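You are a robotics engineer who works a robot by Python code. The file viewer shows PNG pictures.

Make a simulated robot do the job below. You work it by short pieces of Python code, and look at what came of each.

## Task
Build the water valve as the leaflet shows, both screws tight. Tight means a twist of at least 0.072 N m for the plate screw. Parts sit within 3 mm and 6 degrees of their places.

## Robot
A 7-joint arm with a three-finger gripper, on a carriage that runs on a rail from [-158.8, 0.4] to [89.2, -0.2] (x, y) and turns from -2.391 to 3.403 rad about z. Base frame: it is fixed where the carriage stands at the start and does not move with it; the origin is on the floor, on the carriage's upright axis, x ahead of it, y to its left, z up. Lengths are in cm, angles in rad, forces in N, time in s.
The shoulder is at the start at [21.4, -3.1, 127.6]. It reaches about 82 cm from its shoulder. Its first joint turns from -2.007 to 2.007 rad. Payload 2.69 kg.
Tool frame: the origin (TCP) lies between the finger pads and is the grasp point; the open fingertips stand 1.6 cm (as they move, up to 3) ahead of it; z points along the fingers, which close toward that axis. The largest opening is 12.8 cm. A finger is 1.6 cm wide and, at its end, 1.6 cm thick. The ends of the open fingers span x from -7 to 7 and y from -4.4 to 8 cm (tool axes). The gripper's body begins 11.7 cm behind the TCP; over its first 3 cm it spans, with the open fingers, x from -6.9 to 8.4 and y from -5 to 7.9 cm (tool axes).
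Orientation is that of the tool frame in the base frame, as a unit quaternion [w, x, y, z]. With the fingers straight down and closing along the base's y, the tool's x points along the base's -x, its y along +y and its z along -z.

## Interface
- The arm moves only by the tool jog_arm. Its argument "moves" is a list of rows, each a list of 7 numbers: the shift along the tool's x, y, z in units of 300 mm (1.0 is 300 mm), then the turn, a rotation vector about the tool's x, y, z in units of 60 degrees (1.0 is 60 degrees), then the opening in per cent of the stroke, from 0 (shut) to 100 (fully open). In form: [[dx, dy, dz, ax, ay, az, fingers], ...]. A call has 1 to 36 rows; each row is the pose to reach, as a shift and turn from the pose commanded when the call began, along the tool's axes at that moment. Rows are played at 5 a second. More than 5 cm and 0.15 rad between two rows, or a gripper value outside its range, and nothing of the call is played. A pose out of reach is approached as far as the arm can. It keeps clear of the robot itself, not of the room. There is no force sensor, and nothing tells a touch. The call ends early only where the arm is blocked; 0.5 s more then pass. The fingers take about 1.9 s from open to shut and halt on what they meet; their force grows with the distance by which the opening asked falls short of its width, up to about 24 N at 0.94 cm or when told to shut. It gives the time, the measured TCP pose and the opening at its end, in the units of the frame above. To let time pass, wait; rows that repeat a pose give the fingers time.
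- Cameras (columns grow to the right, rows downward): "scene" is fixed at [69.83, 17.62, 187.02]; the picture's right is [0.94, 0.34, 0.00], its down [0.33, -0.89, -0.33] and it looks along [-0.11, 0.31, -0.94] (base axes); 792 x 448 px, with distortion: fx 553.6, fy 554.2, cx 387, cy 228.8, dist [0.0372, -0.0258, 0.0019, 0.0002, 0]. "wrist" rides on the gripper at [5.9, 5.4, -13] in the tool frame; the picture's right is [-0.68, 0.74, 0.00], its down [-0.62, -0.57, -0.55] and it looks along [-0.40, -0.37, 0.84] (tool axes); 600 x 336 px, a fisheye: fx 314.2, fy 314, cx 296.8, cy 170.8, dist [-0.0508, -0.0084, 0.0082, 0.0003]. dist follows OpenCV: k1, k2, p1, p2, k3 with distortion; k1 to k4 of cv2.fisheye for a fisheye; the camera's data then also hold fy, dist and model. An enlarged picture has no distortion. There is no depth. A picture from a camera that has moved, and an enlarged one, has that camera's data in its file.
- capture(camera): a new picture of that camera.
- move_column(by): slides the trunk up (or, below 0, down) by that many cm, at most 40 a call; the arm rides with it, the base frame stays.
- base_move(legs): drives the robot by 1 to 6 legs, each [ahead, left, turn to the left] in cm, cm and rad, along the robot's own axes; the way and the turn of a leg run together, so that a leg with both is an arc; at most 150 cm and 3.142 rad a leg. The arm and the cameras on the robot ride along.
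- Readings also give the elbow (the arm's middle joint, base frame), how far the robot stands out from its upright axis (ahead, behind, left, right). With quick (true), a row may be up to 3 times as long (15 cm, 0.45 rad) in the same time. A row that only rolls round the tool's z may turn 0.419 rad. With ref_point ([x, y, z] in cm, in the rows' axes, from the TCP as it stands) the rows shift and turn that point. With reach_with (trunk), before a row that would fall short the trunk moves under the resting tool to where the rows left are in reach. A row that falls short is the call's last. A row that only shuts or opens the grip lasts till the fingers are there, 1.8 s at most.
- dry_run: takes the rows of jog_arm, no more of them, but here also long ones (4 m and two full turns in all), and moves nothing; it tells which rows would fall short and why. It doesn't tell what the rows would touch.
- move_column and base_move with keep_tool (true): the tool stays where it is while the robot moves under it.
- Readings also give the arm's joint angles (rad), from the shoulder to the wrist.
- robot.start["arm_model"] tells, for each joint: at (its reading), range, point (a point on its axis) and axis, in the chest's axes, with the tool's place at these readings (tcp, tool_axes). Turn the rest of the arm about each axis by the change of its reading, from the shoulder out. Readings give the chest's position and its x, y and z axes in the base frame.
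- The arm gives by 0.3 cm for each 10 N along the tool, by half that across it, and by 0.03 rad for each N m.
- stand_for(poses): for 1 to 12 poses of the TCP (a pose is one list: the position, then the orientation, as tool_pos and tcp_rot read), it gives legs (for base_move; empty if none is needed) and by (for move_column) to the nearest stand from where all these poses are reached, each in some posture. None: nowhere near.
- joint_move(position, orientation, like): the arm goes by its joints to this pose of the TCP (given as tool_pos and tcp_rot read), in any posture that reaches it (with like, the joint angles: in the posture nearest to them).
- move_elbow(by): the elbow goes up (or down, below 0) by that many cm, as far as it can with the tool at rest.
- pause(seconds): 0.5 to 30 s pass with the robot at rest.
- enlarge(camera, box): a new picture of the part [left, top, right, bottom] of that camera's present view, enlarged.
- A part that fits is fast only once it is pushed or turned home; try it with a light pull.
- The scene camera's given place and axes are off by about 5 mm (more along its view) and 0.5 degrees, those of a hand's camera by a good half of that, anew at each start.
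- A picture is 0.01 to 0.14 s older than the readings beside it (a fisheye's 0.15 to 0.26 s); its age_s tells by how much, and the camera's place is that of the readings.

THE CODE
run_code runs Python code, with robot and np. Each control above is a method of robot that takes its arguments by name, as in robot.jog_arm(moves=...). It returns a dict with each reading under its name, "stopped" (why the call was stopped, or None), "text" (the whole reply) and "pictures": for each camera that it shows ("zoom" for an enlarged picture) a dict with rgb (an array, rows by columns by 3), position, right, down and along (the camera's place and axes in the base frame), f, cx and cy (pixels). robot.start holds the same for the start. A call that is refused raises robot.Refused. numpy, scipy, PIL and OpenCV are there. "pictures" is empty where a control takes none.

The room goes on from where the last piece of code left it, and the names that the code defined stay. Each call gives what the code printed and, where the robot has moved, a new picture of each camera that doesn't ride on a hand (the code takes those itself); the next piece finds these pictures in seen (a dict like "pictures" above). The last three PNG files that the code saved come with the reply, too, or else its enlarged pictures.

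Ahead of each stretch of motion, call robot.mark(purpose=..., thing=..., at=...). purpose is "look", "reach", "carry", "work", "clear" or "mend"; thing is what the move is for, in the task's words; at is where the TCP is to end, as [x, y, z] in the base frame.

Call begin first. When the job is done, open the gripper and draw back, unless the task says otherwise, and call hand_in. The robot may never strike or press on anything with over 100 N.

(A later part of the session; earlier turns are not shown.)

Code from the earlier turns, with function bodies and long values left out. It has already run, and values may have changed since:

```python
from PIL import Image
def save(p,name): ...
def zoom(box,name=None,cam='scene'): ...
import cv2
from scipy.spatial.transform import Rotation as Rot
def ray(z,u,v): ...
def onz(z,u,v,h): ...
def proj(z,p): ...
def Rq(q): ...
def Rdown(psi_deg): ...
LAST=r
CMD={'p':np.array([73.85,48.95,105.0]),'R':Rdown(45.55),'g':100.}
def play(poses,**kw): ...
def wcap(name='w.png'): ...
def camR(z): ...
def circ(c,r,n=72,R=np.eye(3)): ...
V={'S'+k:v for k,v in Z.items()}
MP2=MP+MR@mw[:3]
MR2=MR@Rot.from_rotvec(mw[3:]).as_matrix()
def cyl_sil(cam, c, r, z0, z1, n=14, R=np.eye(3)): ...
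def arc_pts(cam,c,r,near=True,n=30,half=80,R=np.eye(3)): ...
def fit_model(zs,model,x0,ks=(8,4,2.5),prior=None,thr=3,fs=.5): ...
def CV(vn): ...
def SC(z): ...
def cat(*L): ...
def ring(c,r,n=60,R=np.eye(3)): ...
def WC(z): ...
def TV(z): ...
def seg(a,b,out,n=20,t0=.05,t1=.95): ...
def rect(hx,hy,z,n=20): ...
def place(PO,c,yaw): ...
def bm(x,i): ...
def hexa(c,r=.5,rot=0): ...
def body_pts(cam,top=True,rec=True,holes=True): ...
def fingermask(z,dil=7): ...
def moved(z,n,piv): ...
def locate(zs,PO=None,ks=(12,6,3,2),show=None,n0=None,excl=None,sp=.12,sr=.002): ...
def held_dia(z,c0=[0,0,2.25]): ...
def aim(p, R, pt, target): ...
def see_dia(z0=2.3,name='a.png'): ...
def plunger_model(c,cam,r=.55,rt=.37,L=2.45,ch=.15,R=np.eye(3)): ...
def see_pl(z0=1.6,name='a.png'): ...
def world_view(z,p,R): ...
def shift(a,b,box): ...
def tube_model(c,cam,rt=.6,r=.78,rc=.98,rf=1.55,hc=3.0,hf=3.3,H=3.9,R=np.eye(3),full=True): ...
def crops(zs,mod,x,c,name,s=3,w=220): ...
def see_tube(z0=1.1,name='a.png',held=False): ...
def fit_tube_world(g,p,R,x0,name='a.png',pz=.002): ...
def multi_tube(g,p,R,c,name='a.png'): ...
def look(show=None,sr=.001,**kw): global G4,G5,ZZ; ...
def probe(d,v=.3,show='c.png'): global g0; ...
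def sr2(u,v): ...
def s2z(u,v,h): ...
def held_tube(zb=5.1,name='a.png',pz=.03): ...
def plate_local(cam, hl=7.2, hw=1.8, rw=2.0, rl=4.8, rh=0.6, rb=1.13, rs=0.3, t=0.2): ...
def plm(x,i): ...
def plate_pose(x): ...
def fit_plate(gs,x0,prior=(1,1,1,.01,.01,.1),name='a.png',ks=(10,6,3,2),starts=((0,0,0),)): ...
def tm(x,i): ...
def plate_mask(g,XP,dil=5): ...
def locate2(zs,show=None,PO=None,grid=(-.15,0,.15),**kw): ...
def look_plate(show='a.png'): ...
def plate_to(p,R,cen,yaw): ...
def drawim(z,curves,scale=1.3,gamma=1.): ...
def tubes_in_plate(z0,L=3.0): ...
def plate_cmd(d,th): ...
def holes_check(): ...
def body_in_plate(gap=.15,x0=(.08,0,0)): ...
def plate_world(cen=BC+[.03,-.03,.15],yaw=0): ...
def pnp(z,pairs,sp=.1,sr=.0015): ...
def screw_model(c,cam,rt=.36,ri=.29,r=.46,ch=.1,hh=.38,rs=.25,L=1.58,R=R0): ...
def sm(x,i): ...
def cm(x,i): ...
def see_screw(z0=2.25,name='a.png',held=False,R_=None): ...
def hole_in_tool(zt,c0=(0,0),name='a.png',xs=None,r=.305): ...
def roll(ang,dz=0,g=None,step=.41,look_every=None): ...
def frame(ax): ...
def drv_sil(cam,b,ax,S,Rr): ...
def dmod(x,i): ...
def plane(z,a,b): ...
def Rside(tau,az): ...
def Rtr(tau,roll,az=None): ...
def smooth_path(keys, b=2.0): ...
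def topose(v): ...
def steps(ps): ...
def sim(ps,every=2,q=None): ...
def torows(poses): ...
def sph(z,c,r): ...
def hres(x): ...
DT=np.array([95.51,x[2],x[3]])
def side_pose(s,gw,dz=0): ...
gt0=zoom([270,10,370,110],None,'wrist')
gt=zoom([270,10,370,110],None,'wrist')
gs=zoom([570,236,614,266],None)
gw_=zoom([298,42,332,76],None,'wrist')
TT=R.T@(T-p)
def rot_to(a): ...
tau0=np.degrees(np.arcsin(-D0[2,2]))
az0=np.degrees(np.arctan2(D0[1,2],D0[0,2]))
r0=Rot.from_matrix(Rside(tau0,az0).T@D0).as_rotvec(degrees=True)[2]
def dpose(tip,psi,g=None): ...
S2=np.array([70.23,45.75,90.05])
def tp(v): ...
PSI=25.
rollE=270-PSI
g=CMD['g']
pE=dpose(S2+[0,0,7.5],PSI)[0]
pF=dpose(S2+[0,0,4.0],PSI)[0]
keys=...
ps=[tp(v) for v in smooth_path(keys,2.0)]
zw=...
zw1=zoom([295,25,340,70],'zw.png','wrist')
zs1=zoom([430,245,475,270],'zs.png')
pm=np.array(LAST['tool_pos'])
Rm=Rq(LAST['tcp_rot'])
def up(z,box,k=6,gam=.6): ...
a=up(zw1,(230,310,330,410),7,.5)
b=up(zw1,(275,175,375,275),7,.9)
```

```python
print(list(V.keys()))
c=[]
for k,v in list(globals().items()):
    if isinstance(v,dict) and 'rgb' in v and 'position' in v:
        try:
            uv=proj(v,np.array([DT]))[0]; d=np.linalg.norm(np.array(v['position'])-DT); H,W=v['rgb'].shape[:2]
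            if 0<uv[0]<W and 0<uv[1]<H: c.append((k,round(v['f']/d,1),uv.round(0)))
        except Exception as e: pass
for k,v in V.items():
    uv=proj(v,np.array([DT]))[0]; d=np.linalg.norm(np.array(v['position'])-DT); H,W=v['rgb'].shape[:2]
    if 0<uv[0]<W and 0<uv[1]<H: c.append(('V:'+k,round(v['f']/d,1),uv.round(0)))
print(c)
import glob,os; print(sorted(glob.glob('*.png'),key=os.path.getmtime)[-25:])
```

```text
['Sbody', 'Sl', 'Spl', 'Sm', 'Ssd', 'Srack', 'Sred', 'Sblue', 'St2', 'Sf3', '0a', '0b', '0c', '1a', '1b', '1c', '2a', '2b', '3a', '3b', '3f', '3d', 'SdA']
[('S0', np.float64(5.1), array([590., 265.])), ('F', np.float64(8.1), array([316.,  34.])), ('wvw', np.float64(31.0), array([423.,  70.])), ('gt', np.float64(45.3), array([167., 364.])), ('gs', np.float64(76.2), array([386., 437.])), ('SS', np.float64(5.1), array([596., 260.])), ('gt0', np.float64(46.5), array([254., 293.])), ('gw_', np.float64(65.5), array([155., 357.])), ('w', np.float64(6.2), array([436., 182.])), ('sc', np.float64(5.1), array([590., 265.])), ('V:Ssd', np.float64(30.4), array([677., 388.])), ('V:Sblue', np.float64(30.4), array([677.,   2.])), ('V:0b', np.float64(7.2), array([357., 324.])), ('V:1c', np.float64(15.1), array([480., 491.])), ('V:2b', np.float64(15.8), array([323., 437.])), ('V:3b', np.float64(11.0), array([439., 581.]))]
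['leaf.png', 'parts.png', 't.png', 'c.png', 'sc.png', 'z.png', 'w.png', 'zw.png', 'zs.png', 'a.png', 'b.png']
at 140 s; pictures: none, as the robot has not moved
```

```python
ims=[]
for v in (gs,gt,gw_,gt0):
    uv=proj(v,np.array([DT-[.6,0,0]]))[0]; d=np.linalg.norm(np.array(v['position'])-DT); s=v['f']/d; h=int(1.4*s)
    im=cv2.getRectSubPix(v['rgb'],(2*h,2*h),(float(uv[0]),float(uv[1])))
    ims.append((255*(cv2.resize(im,(600,600),interpolation=cv2.INTER_CUBIC)/255.)**.7).astype(np.uint8)); print(v['position'],s)
Image.fromarray(np.vstack([np.hstack(ims[:2]),np.hstack(ims[2:])])).save('a.png')
```

```text
[ 69.83  17.62 187.02] 76.22259503864429
[ 64.76  61.67 102.09] 45.308840513900535
[ 64.57  61.66 102.12] 65.49541506099258
[64.72 61.72 99.56] 46.50441814604498
at 140 s; pictures: a.png
```

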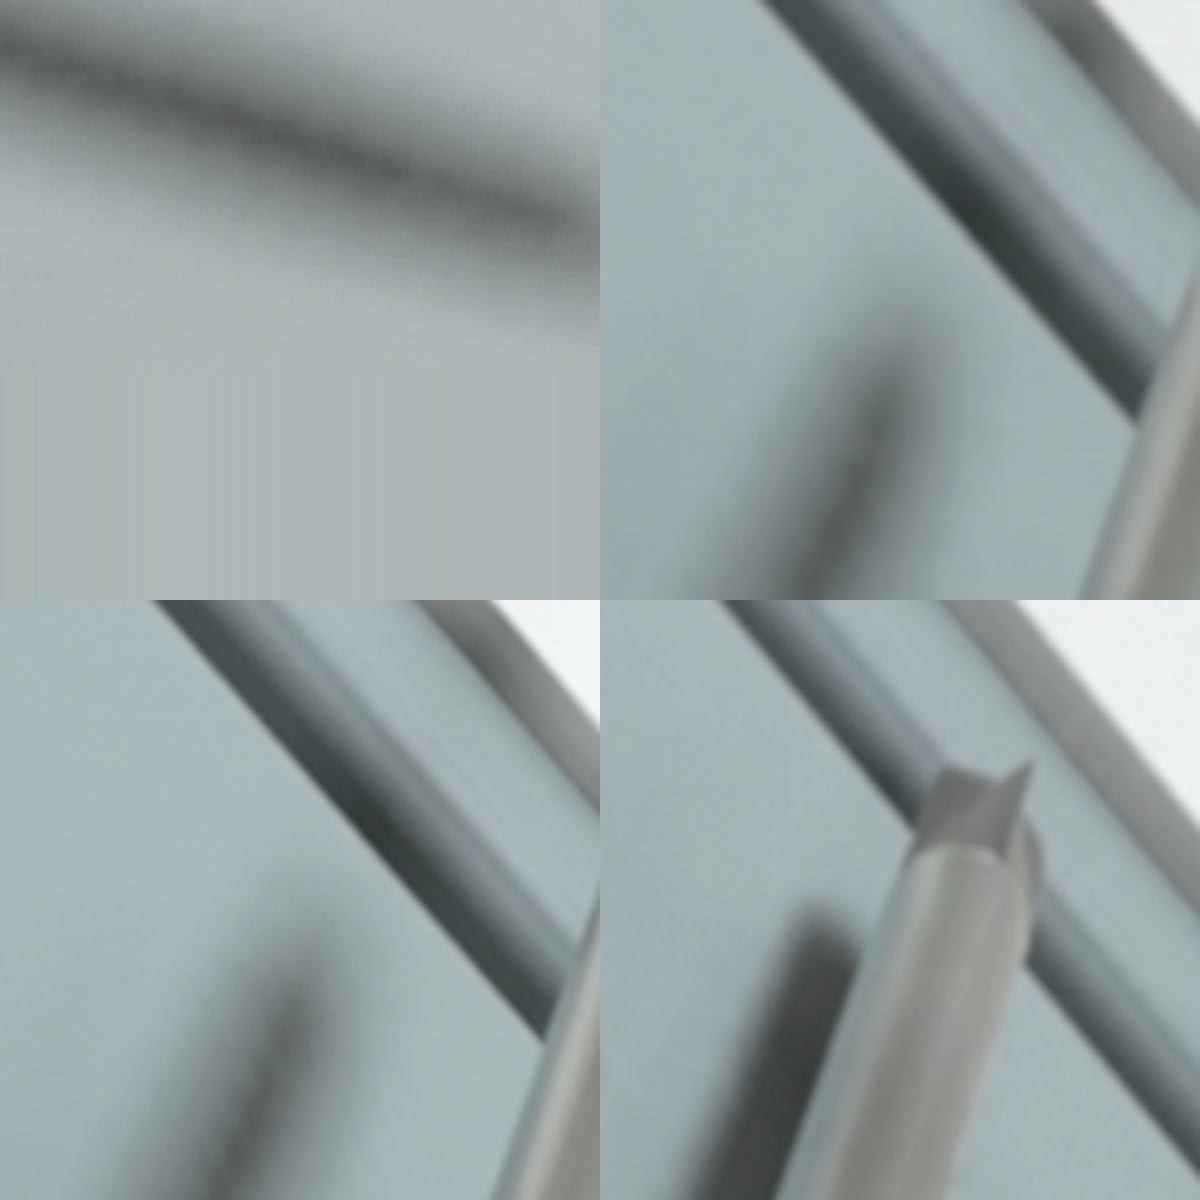

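```python
save(gs,'a.png')
v=CV('Ssd'); uv=proj(v,np.array([DT-[.6,0,0]]))[0]
im=cv2.getRectSubPix(v['rgb'],(100,60),(float(uv[0]),float(uv[1]))); Image.fromarray(cv2.resize(im,None,fx=10,fy=10,interpolation=cv2.INTER_CUBIC)).save('b.png')
```

```text
at 140 s; pictures: a.png, b.png
```

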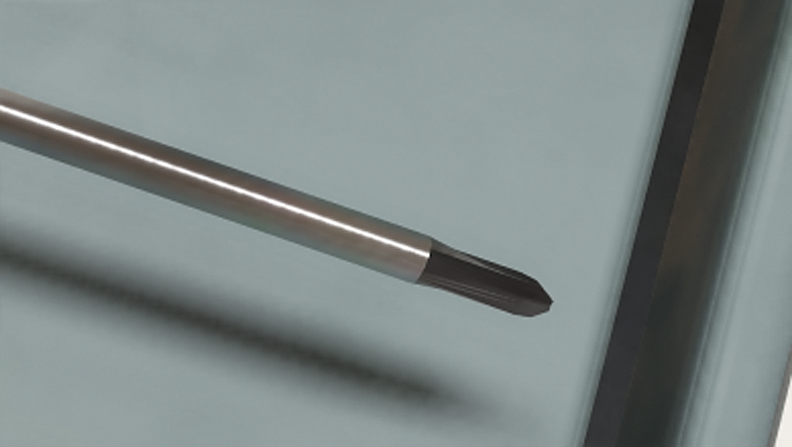

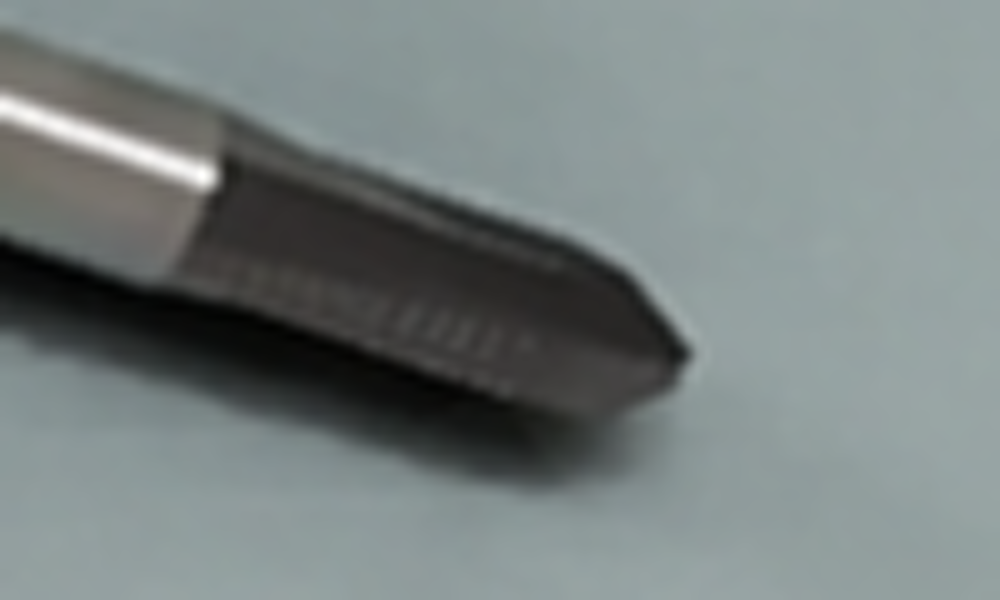

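```python
g_=SC(gs); a=onz(g_,552,303,91.3); b=onz(g_,424.5,260,91.35); print(a,b,np.linalg.norm(a-b)); print(np.linalg.norm(onz(g_,432,237,91.35)-onz(g_,416,283,91.35)), onz(g_,534,280,91.3),onz(g_,524,316,91.3))
```

```text
[95.554 56.252 91.3  ] [93.991 56.231 91.35 ] 1.5639505140682546
0.6275144064959683 [95.287 56.458 91.3  ] [95.277 55.979 91.3  ]
at 140 s; pictures: none, as the robot has not moved
```

```python
def Rz_(ax): # frame with z along ax (works for near-vertical too)
    ax=np.array(ax,float)/np.linalg.norm(ax); e=np.cross([0,1.,0],ax); e/=np.linalg.norm(e); return np.c_[e,np.cross(ax,e),ax]
def shaft(cam,tip,up_,s0=1.75,s1=5.5,r=.3,n=20): return cyl_sil(cam,tip,r,s0,s1,n=n,R=Rz_(up_))
def neck(cam,tip,up_,r=.3): 
    F=Rz_(up_); return arc_pts(cam,tip+F[:,2]*1.56,r,near=True,half=55,n=14,R=F)
def shiftcam(z,P,uv):
    o,d=ray(z,*uv); q=P-o; return dict(z,position=o+(q-d*(q@d)))
wv=WC(zw1); sv=SC(zs1)
# screw rim in the wrist view
wv=shiftcam(wv,S2,(322.7,237.4))
x,sd,res,D=fit_model([wv],lambda x,i:cat(ring(np.r_[x[:2],S2[2]],x[2],30),ring(np.r_[x[:2],S2[2]],x[3],30)),[S2[0],S2[1],.36,.28],ks=(2.5,2))
print('rim wrist',x,res); wv=dict(wv,position=wv['position']-np.r_[x[:2]-S2[:2],0])
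def m(x,i):
    cam=[wv,sv][i]['position']; u=np.array([x[3],x[4],1.])
    return cat(shaft(cam,x[:3],u,1.75,[5.5,7.5][i],x[5]),neck(cam,x[:3],u,x[5]))
x,sd,res,D=fit_model([wv,sv],m,[70.33,45.6,94.1,0,0,.3],ks=(14,8,4,2.5))
print(x,sd,res)
Image.fromarray(drawim(wv,[m(x,0)[0],circ(S2,.36,30),x[None,:3]],1.5,.7)).save('a.png'); Image.fromarray(drawim(sv,[m(x,1)[0],circ(S2,.36,30),x[None,:3]],1.5,.7)).save('b.png')
Rw=camR(wv)@MR2.T; pw=wv['position']-Rw@MP2
print('tool',pw,'tip in tool',Rw.T@(x[:3]-pw),'axis',-Rw.T@np.r_[x[3:5],1])
```

```text
rim wrist [70.231 45.748  0.365  0.286] 0.09460328938293727
[70.369 45.526 94.075 -0.011  0.009  0.304] [0.003 0.005 0.009 0.001 0.002 0.001] 0.3481377341673666
tool [ 69.549  47.198 113.502] tip in tool [-0.242  2.387 19.368] axis [-0.017  0.204  0.979]
at 140 s; pictures: a.png, b.png
```

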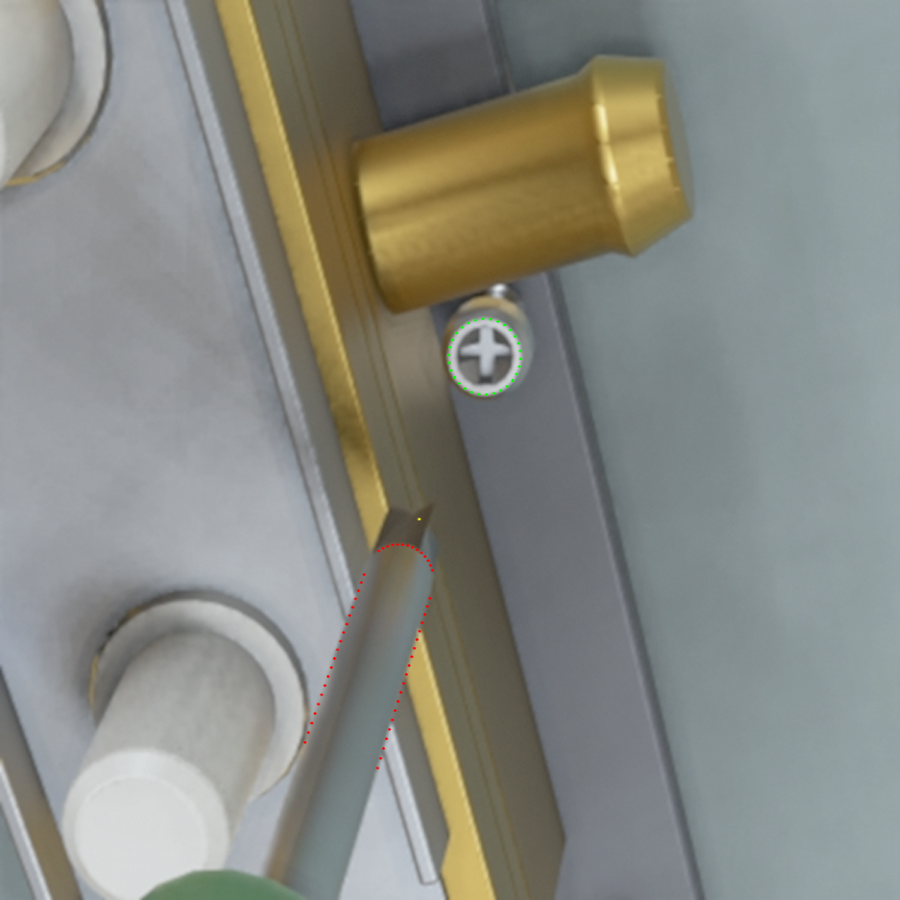

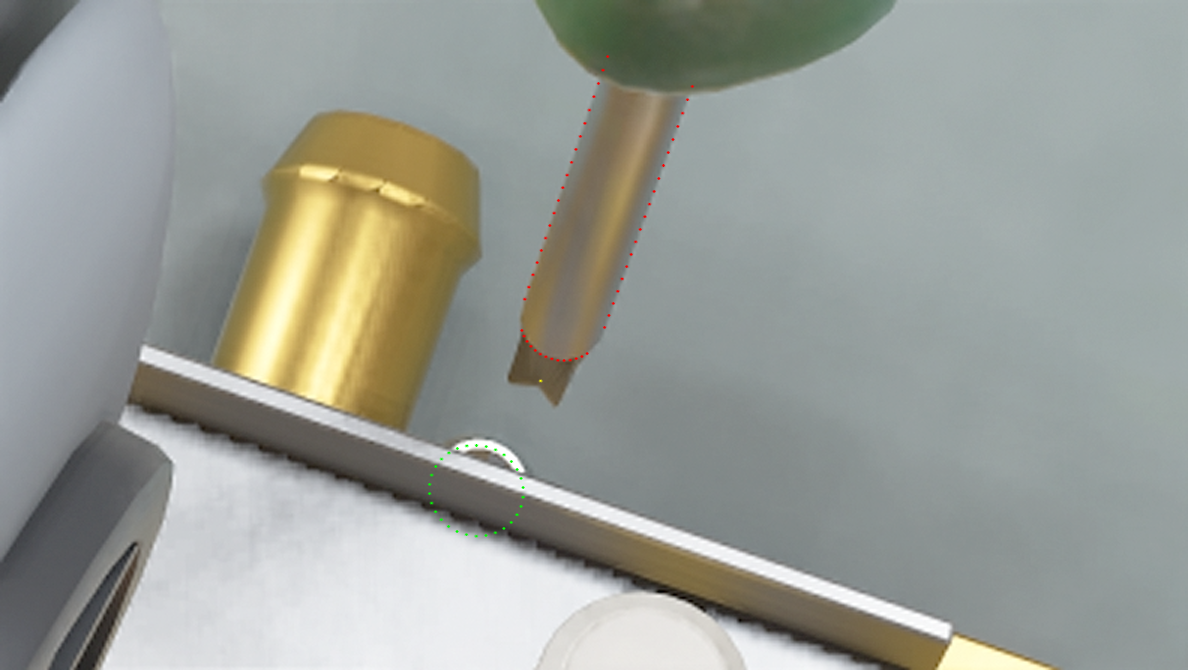

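```python
x2,sd,res,D=fit_model([sv],lambda x,i:cat(arc_pts(sv['position'],np.r_[x[:2],S2[2]],.365,near=False,half=45,n=20),arc_pts(sv['position'],np.r_[x[:2],S2[2]],.286,near=False,half=35,n=20)),[S2[0],S2[1]+.05],ks=(3,2))
print('rim scene',x2,res); SOFF=np.r_[x2-S2[:2],0]
sv=dict(sv,position=sv['position']-SOFF)
x,sd,res,D=fit_model([wv,sv],m,x,ks=(8,4,2.5)); print(x,res)
TT2=Rw.T@(x[:3]-pw); TA2=-Rw.T@np.r_[x[3:5],1]; TA2/=np.linalg.norm(TA2); print(TT2,TA2)
for v,pts in ((wv,[(260.4,339.0),(288.6,335.0)]),(sv,[(339.0,254.0),(369.8,270.8)])):
    P=np.array([onz(v,*p,x[2]+.28) for p in pts]); d=P-x[:3]; e=P[1]-P[0]
    print(P.round(2),np.degrees(np.arctan2(d[:,1],d[:,0])).round(1),np.hypot(d[:,0],d[:,1]).round(2),'chord',np.degrees(np.arctan2(e[1],e[0])).round(1))
f=lambda u,v:onz(wv,275+(u-700)/7-.43,175+v/7-.43,S2[2]-.2)
for a,b in (((1045,300),(1043,525)),((925,412),(1160,408)),((1012,380),(1012,560)),((1078,310),(1074,560)),((925,433),(1160,428))):
    e=f(*b)-f(*a); print(np.degrees(np.arctan2(e[1],e[0])).round(1), f(*a).round(2), f(*b).round(2))
```

```text
rim scene [70.242 45.8  ] 0.15208920507088486
[70.365 45.478 94.03  -0.012  0.022  0.305] 0.27729290212897834
[-0.218  2.356 19.421] [-0.012  0.192  0.981]
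[[70.15 45.35 94.31]
 [70.2  45.74 94.31]] [-149.8  123.1] [0.25 0.31] chord 83.2
[[70.14 45.32 94.31]
 [70.52 45.25 94.31]] [-145.1  -55.9] [0.28 0.27] chord -9.8
-15.3 [70.01 45.81 89.85] [70.45 45.68 89.85]
75.9 [70.16 45.5  89.85] [70.29 45.99 89.85]
-14.9 [70.15 45.7  89.85] [70.51 45.6  89.85]
-15.7 [70.05 45.87 89.85] [70.54 45.73 89.85]
76.1 [70.21 45.49 89.85] [70.33 45.98 89.85]
at 140 s; pictures: none, as the robot has not moved
```

```python
TT=TT2.copy(); TA=TA2.copy(); Rd=rot_to(TA)
def tipcmd(): return CMD['p']+CMD['R']@TT
def dmove(tip,psi=None,n=None,v=2.5,up_=None,blend=1.5,g=None,via=()):
    # move the tip along straight lines while the driver turns about its own shaft
    D=CMD['R']@Rd; t0=tipcmd(); psi0=DPSI[0]; psi=psi0 if psi is None else psi
    tilt0=Rot.from_matrix(D@Rdown(psi0).T).as_rotvec(); tilt1=np.zeros(3) if up_ is None else Rot.from_matrix(rot_to(up_)).as_rotvec()
    g=CMD['g'] if g is None else g
    n=n or max(np.linalg.norm(np.array(tip)-t0)/v,abs(np.radians(psi-psi0))/.135,1)
    keys=[(0,np.r_[t0,psi0,tilt0,CMD['g']])]+list(via)+[(n,np.r_[tip,psi,tilt1,g])]
    ps=[]
    for a in smooth_path(keys,blend):
        R=Rot.from_rotvec(a[4:7]).as_matrix()@Rdown(a[3])@Rd.T; ps.append((a[:3]-R@TT,R,float(a[7])))
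    r=play(ps); DPSI[0]=psi; return r
DPSI=[25.]
print('tip cmd',tipcmd(),'seen',x[:3]); BIAS=x[:3]-tipcmd()
tgt=S2+[0,0,.6]
robot.mark(purpose='reach',thing='second screw (with the screwdriver tip)',at=[float(a) for a in dpose(tgt,65.3)[0]])
dmove(tgt-BIAS*.5,65.3)
zw1=zoom([295,30,340,75],'zw.png','wrist')
zs1=zoom([430,245,475,270],'zs.png')
```

```text
tip cmd [70.45  45.443 94.107] seen [70.365 45.478 94.03 ]
t 142.2 pos [ 69.02  46.27 110.07] meas-cmd [ 0.02 -0.06 -0.13] rot [-0.003  0.003  0.001] yaw 65.3 gw 3.83 q [ 0.48 -1.2   0.48  1.24 -0.75  1.83 -0.18]
at 142 s; pictures: scene, zw.png, zs.png
```

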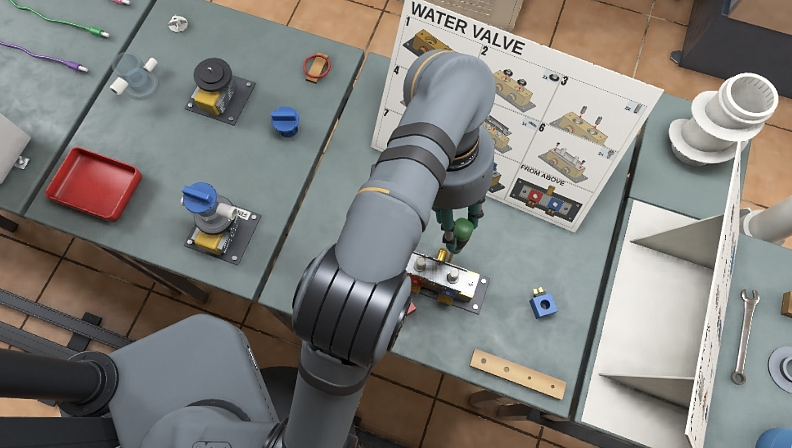

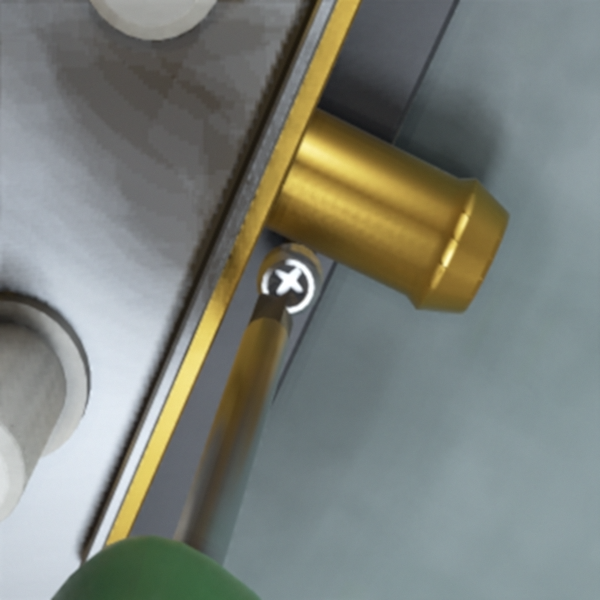

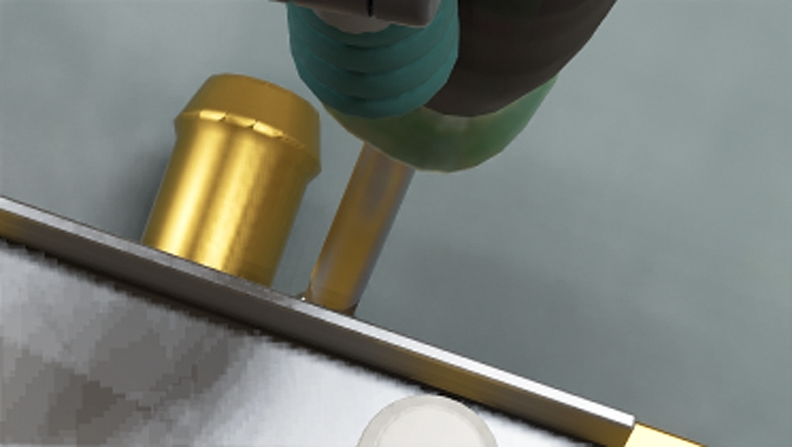

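```python
def rimfit(wv,P,uv0,skip=None):
    wv=shiftcam(wv,P,uv0)
    def mm(x,i):
        c=np.r_[x[:2],P[2]]
        return cat(arc_pts(wv['position'],c,.365,near=True,half=115,n=30),arc_pts(wv['position'],c,.286,near=True,half=115,n=30))
    x,sd,res,D=fit_model([wv],mm,P[:2],ks=(3,2)); return dict(wv,position=wv['position']-np.r_[x[:2]-P[:2],0]),res
def tipfit(wv,sv,x0,s1=(5.5,6.5)):
    def m(x,i):
        cam=[wv,sv][i]['position']; u=np.array([x[3],x[4],1.])
        return cat(shaft(cam,x[:3],u,1.75,s1[i]),neck(cam,x[:3],u)) if i==0 else shaft(cam,x[:3],u,2.6,s1[i])
    x,sd,res,D=fit_model([wv,sv],m,x0,ks=(10,6,4,2.5),prior=[1,1,.02,.02,.02])
    return x,res,m
wv,res=rimfit(WC(zw1),S2,(288,286)); sv=SC(zs1); sv=dict(sv,position=sv['position']-SOFF)
Rw=camR(wv)@MR2.T; pw=wv['position']-Rw@MP2; t0=pw+Rw@TT; print('by hand camera',t0,res,'tool',pw)
x,res,m=tipfit(wv,sv,np.r_[t0,0,0]); print(x,res,'cmd',tipcmd(),'read',np.array(LAST['tool_pos'])+Rq(LAST['tcp_rot'])@TT, 'in tool',Rw.T@(x[:3]-pw))
a=drawim(wv,[m(x,0)[0],circ(S2,.365,30),x[None,:3]],4,.7); Image.fromarray(a[800:1700,700:1600]).save('a.png'); Image.fromarray(drawim(sv,[m(x,1)[0],circ(S2,.36,30),x[None,:3]],1.5,.7)).save('b.png')
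```

```text
by hand camera [70.329 45.683 90.481] 0.16285833914783152 tool [ 69.032  46.329 109.991]
[70.249 45.689 90.67   0.003 -0.006] 0.31579954271993904 cmd [70.273 45.732 90.688] read [70.245 45.603 90.555] in tool [-0.187  2.393 19.221]
at 142 s; pictures: a.png, b.png
```

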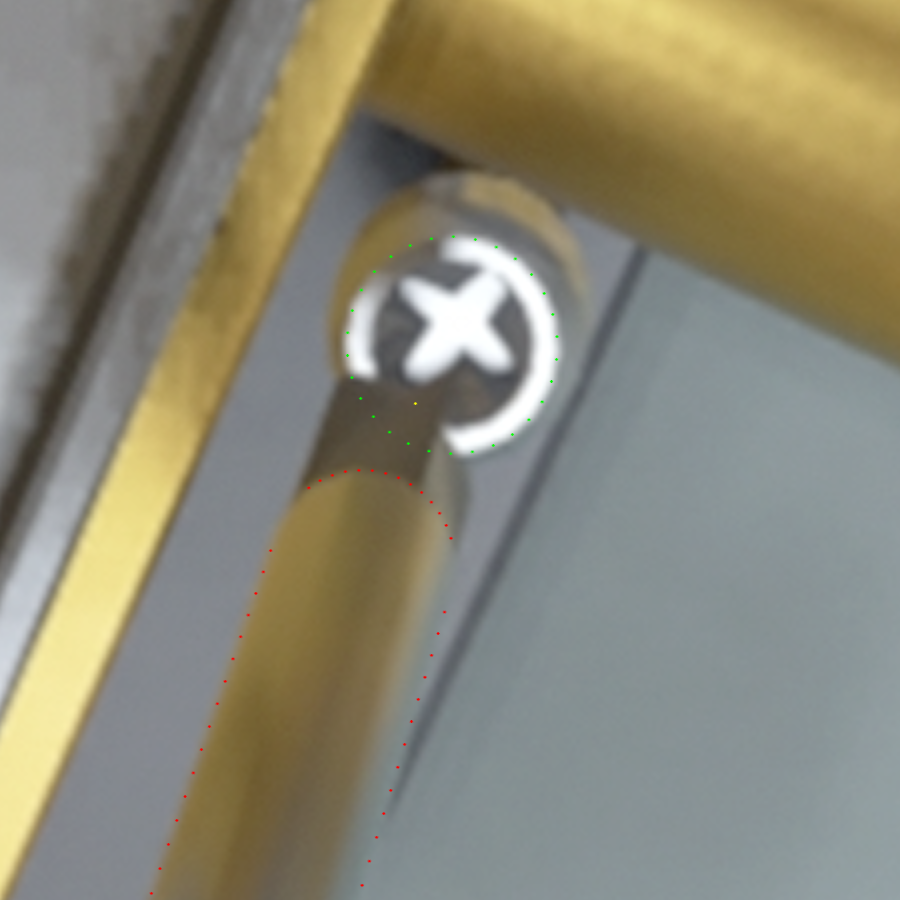

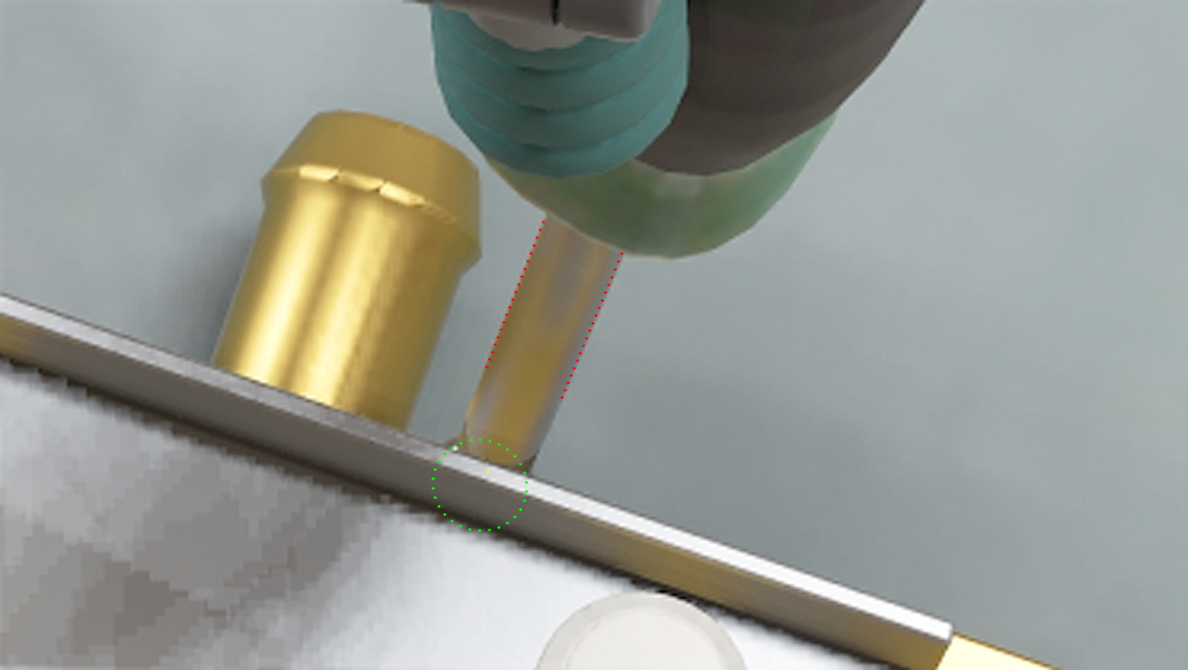

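```python
def look2(wbox=(295,30,340,75),sbox=(430,245,475,270),show=True):
    global zw1,zs1
    zw1=zoom(list(wbox),None,'wrist'); zs1=zoom(list(sbox),None)
    if show:
        Image.fromarray(up(zw1,(190,190,390,390),4,.7)).save('a.png'); save(zs1,'b.png')
t=tipcmd()
dmove(t+[-.02,.06,-.62],n=4,via=[(1.5,np.r_[t+[-.02,.06,-.25],DPSI[0],0,0,0,CMD['g']])])
look2()
wv,res=rimfit(WC(zw1),S2,(283,303)); sv=SC(zs1); sv=dict(sv,position=sv['position']-SOFF)
Rw=camR(wv)@MR2.T; pw=wv['position']-Rw@MP2; t0=pw+Rw@TT; print('by hand camera',t0,res,'tool',pw)
```

```text
t 145.9 pos [ 69.02  46.49 109.56] meas-cmd [ 0.04  0.1  -0.02] rot [-0.003  0.002 -0.   ] yaw 65.2 gw 3.83 q [ 0.48 -1.21  0.49  1.25 -0.74  1.8  -0.17]  
by hand camera [70.263 45.689 89.959] 0.48039578396831895 tool [ 68.952  46.377 109.467]
at 146 s; pictures: scene, a.png, b.png
```

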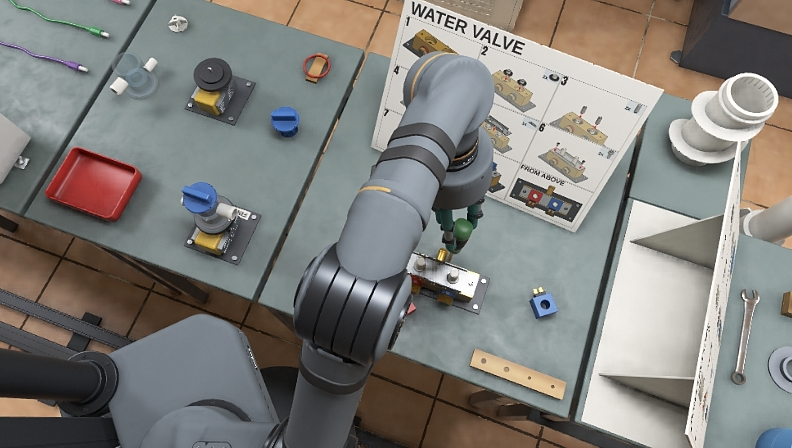

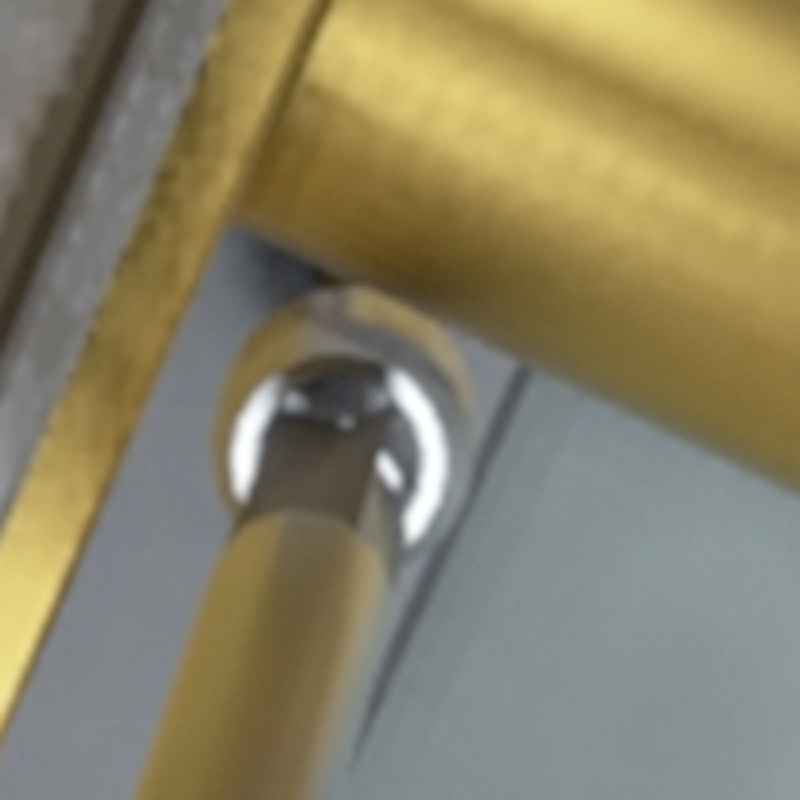

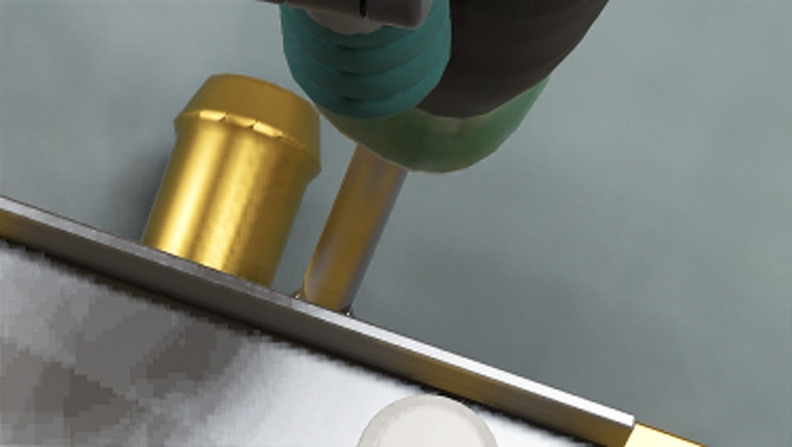

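```python
zprev=zw1
t=tipcmd(); dmove(t+[0,0.0,-.22],n=2,blend=1); look2()
print(LAST['tool_pos'],CMD['p'])
```

```text
t 148.6 pos [ 69.03  46.34 109.29] meas-cmd [ 0.05 -0.05 -0.07] rot [-0.003  0.002 -0.   ] yaw 65.2 gw 3.83 q [ 0.49 -1.21  0.49  1.25 -0.74  1.8  -0.16]  
[69.03, 46.34, 109.29] [ 68.978  46.394 109.362]
at 149 s; pictures: scene, a.png, b.png
```

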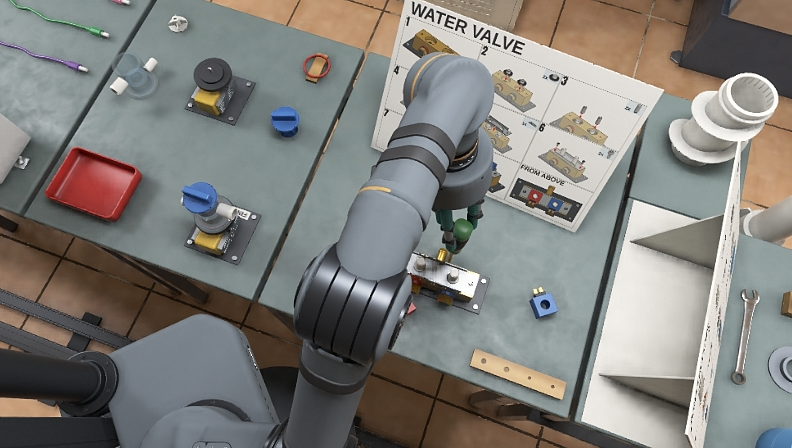

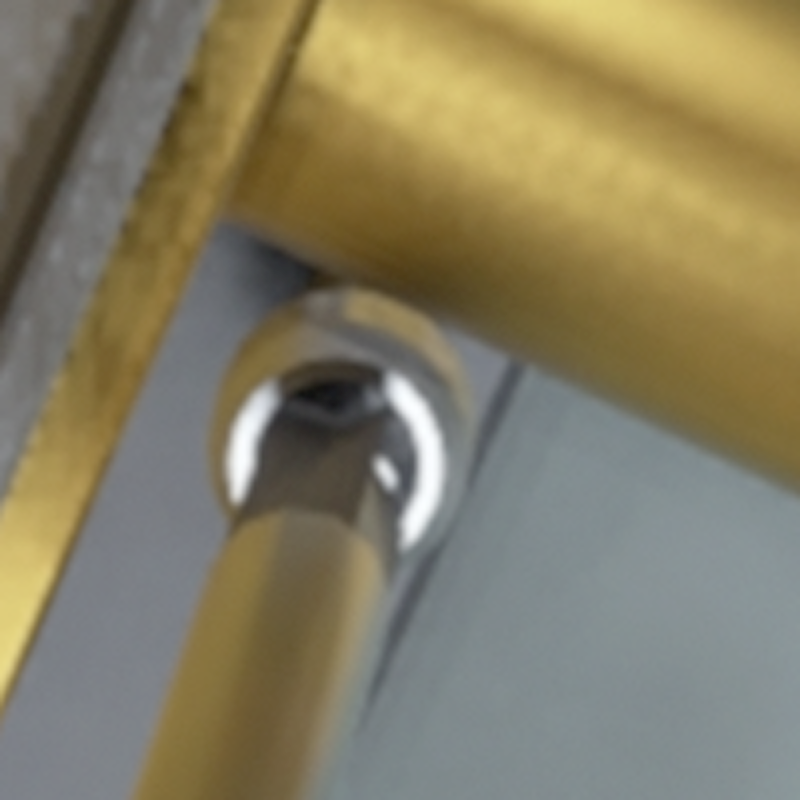

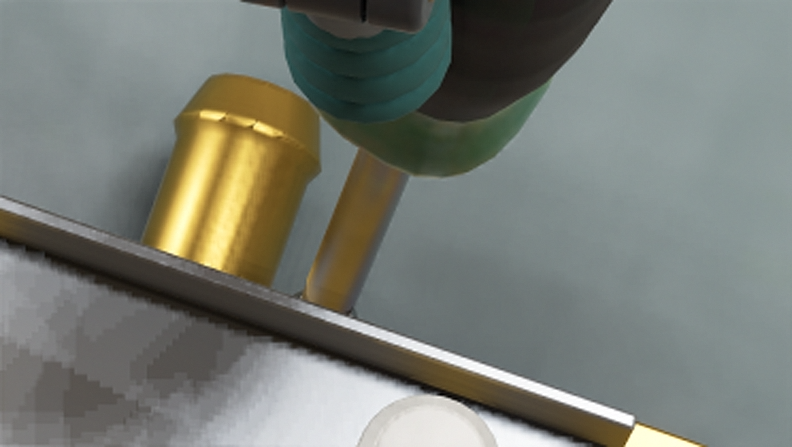

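```python
def sh(a,b,box):
    A=cv2.cvtColor(a['rgb'],cv2.COLOR_RGB2GRAY).astype(np.float32); B=cv2.cvtColor(b['rgb'],cv2.COLOR_RGB2GRAY).astype(np.float32)
    T=A[box[1]:box[3],box[0]:box[2]]; m_=14; S=B[max(box[1]-m_,0):box[3]+m_,max(box[0]-m_,0):box[2]+m_]
    r=cv2.matchTemplate(S,T,cv2.TM_CCOEFF_NORMED); j,i=np.unravel_index(r.argmax(),r.shape)
    def sub(a,b,c): return .5*(a-c)/(a-2*b+c)
    try: return np.array([i+sub(*r[j,i-1:i+2])-m_,j+sub(*r[j-1:j+2,i])-m_,r.max()]).round(2)
    except Exception: return None
print('rim',sh(zprev,zw1,(243,262,308,290)),'rim right',sh(zprev,zw1,(290,280,306,325)),'neck',sh(zprev,zw1,(250,310,285,335)),'nozzle',sh(zprev,zw1,(400,170,510,330)),'tube',sh(zprev,zw1,(20,300,100,480)),'handle',sh(zprev,zw1,(90,530,230,580)))
Image.fromarray(np.hstack([up(zprev,(235,255,315,335),8,.7),up(zw1,(235,255,315,335),8,.7)])).save('a.png')
```

```text
rim [-0.69  0.66  0.97] rim right [-0.63  0.68  0.98] neck [-0.87  0.25  0.99] nozzle [-1.68 -0.75  1.  ] tube [-2.87 -0.35  1.  ] handle [-2.21  0.01  0.99]
at 149 s; pictures: a.png
```

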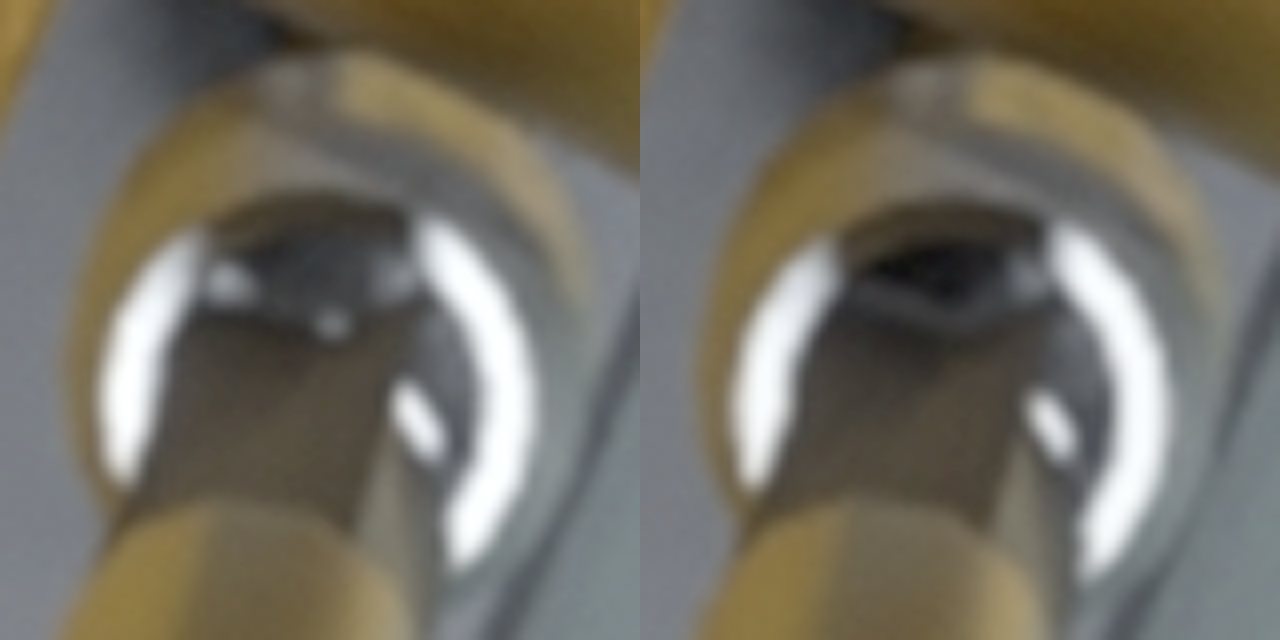

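```python
zprev=zw1; sprev=zs1; ZSEAT=tipcmd().copy()
robot.mark(purpose='work',thing='second screw (light pull with the screwdriver tip)',at=[float(a) for a in CMD['p']+[0,0,.45]])
t=tipcmd(); dmove(t+[0,0.0,.45],n=3,blend=1); look2()
print('rim',sh(zprev,zw1,(243,262,308,290)),'rim right',sh(zprev,zw1,(290,280,306,325)),'neck',sh(zprev,zw1,(250,310,285,335)),'nozzle',sh(zprev,zw1,(400,170,510,330)),'tube',sh(zprev,zw1,(20,300,100,480)),'handle',sh(zprev,zw1,(90,530,230,580)))
print('scene handle',sh(sprev,zs1,(390,130,540,190)),'shaft',sh(sprev,zs1,(300,200,400,280)))
Image.fromarray(np.hstack([up(zprev,(235,245,315,335),8,.7),up(zw1,(235,245,315,335),8,.7)])).save('a.png')
```

```text
t 149.5 pos [ 69.08  46.38 109.67] meas-cmd [ 0.1  -0.01 -0.14] rot [-0.002  0.001 -0.   ] yaw 65.2 gw 3.83 q [ 0.48 -1.2   0.48  1.24 -0.74  1.81 -0.17]  
rim [-1.27 -2.56  0.96] rim right [-1.77 -2.77  0.99] neck [-0.23 -0.77  0.98] nozzle [ 0.69 -1.48  1.  ] tube [ 2.09 -2.12  1.  ] handle [ 0.98 -0.62  0.99]
scene handle [ 3.88 -6.98  1.  ] shaft [ 2.17 -3.54  0.99]
at 150 s; pictures: scene, b.png, a.png
```

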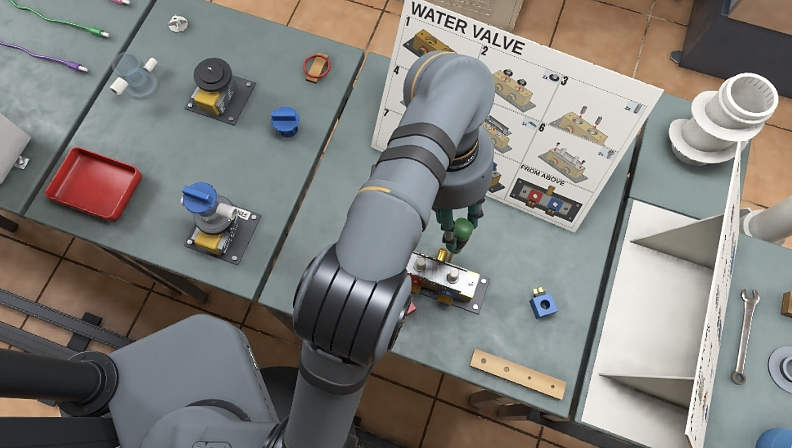

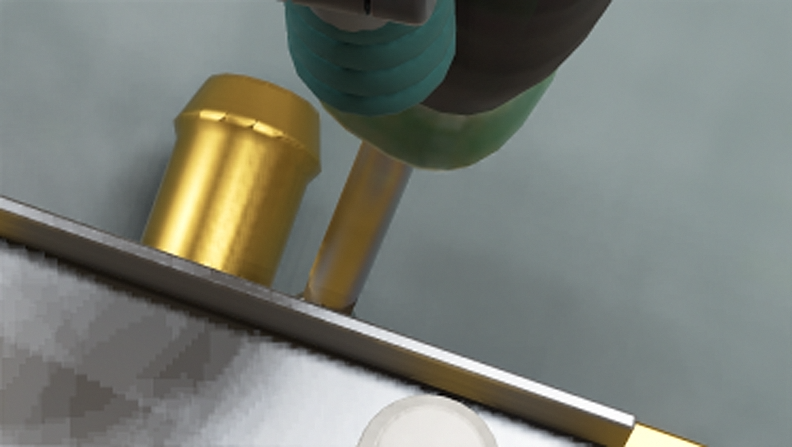

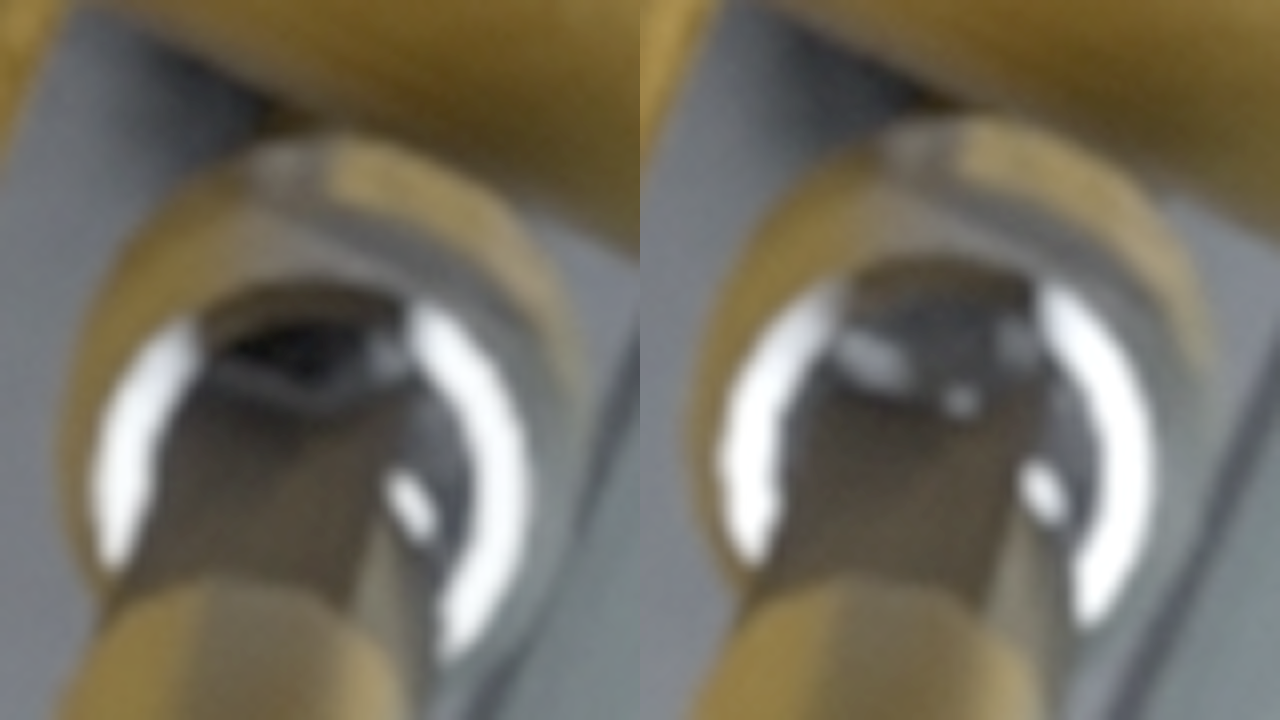

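```python
zprev=zw1; sprev=zs1
t=tipcmd(); dmove(t+[0,0.0,.4],n=2,blend=1); look2()
def rep():
    print('rim',sh(zprev,zw1,(243,262,308,290)),'neck',sh(zprev,zw1,(250,310,285,335)),'nozzle',sh(zprev,zw1,(400,170,510,330)),'tube',sh(zprev,zw1,(20,300,100,480)),'handle',sh(zprev,zw1,(90,530,230,580)))
    print('scene handle',sh(sprev,zs1,(390,130,540,190)),'shaft',sh(sprev,zs1,(300,200,400,280)))
    Image.fromarray(np.hstack([up(zprev,(235,235,325,335),7,.7),up(zw1,(235,235,325,335),7,.7)])).save('a.png')
rep()
```

```text
t 152.5 pos [ 68.85  46.44 110.19] meas-cmd [-0.13  0.05 -0.02] rot [-0.002  0.001 -0.   ] yaw 65.2 gw 3.83 q [ 0.47 -1.19  0.48  1.24 -0.75  1.83 -0.18]  
rim None neck [-1.23 -0.41  0.91] nozzle None tube None handle [-0.43 -0.38  0.99]
scene handle [ -1.81 -11.82   1.  ] shaft [-6.08 -1.05  0.95]
at 153 s; pictures: scene, b.png, a.png
```

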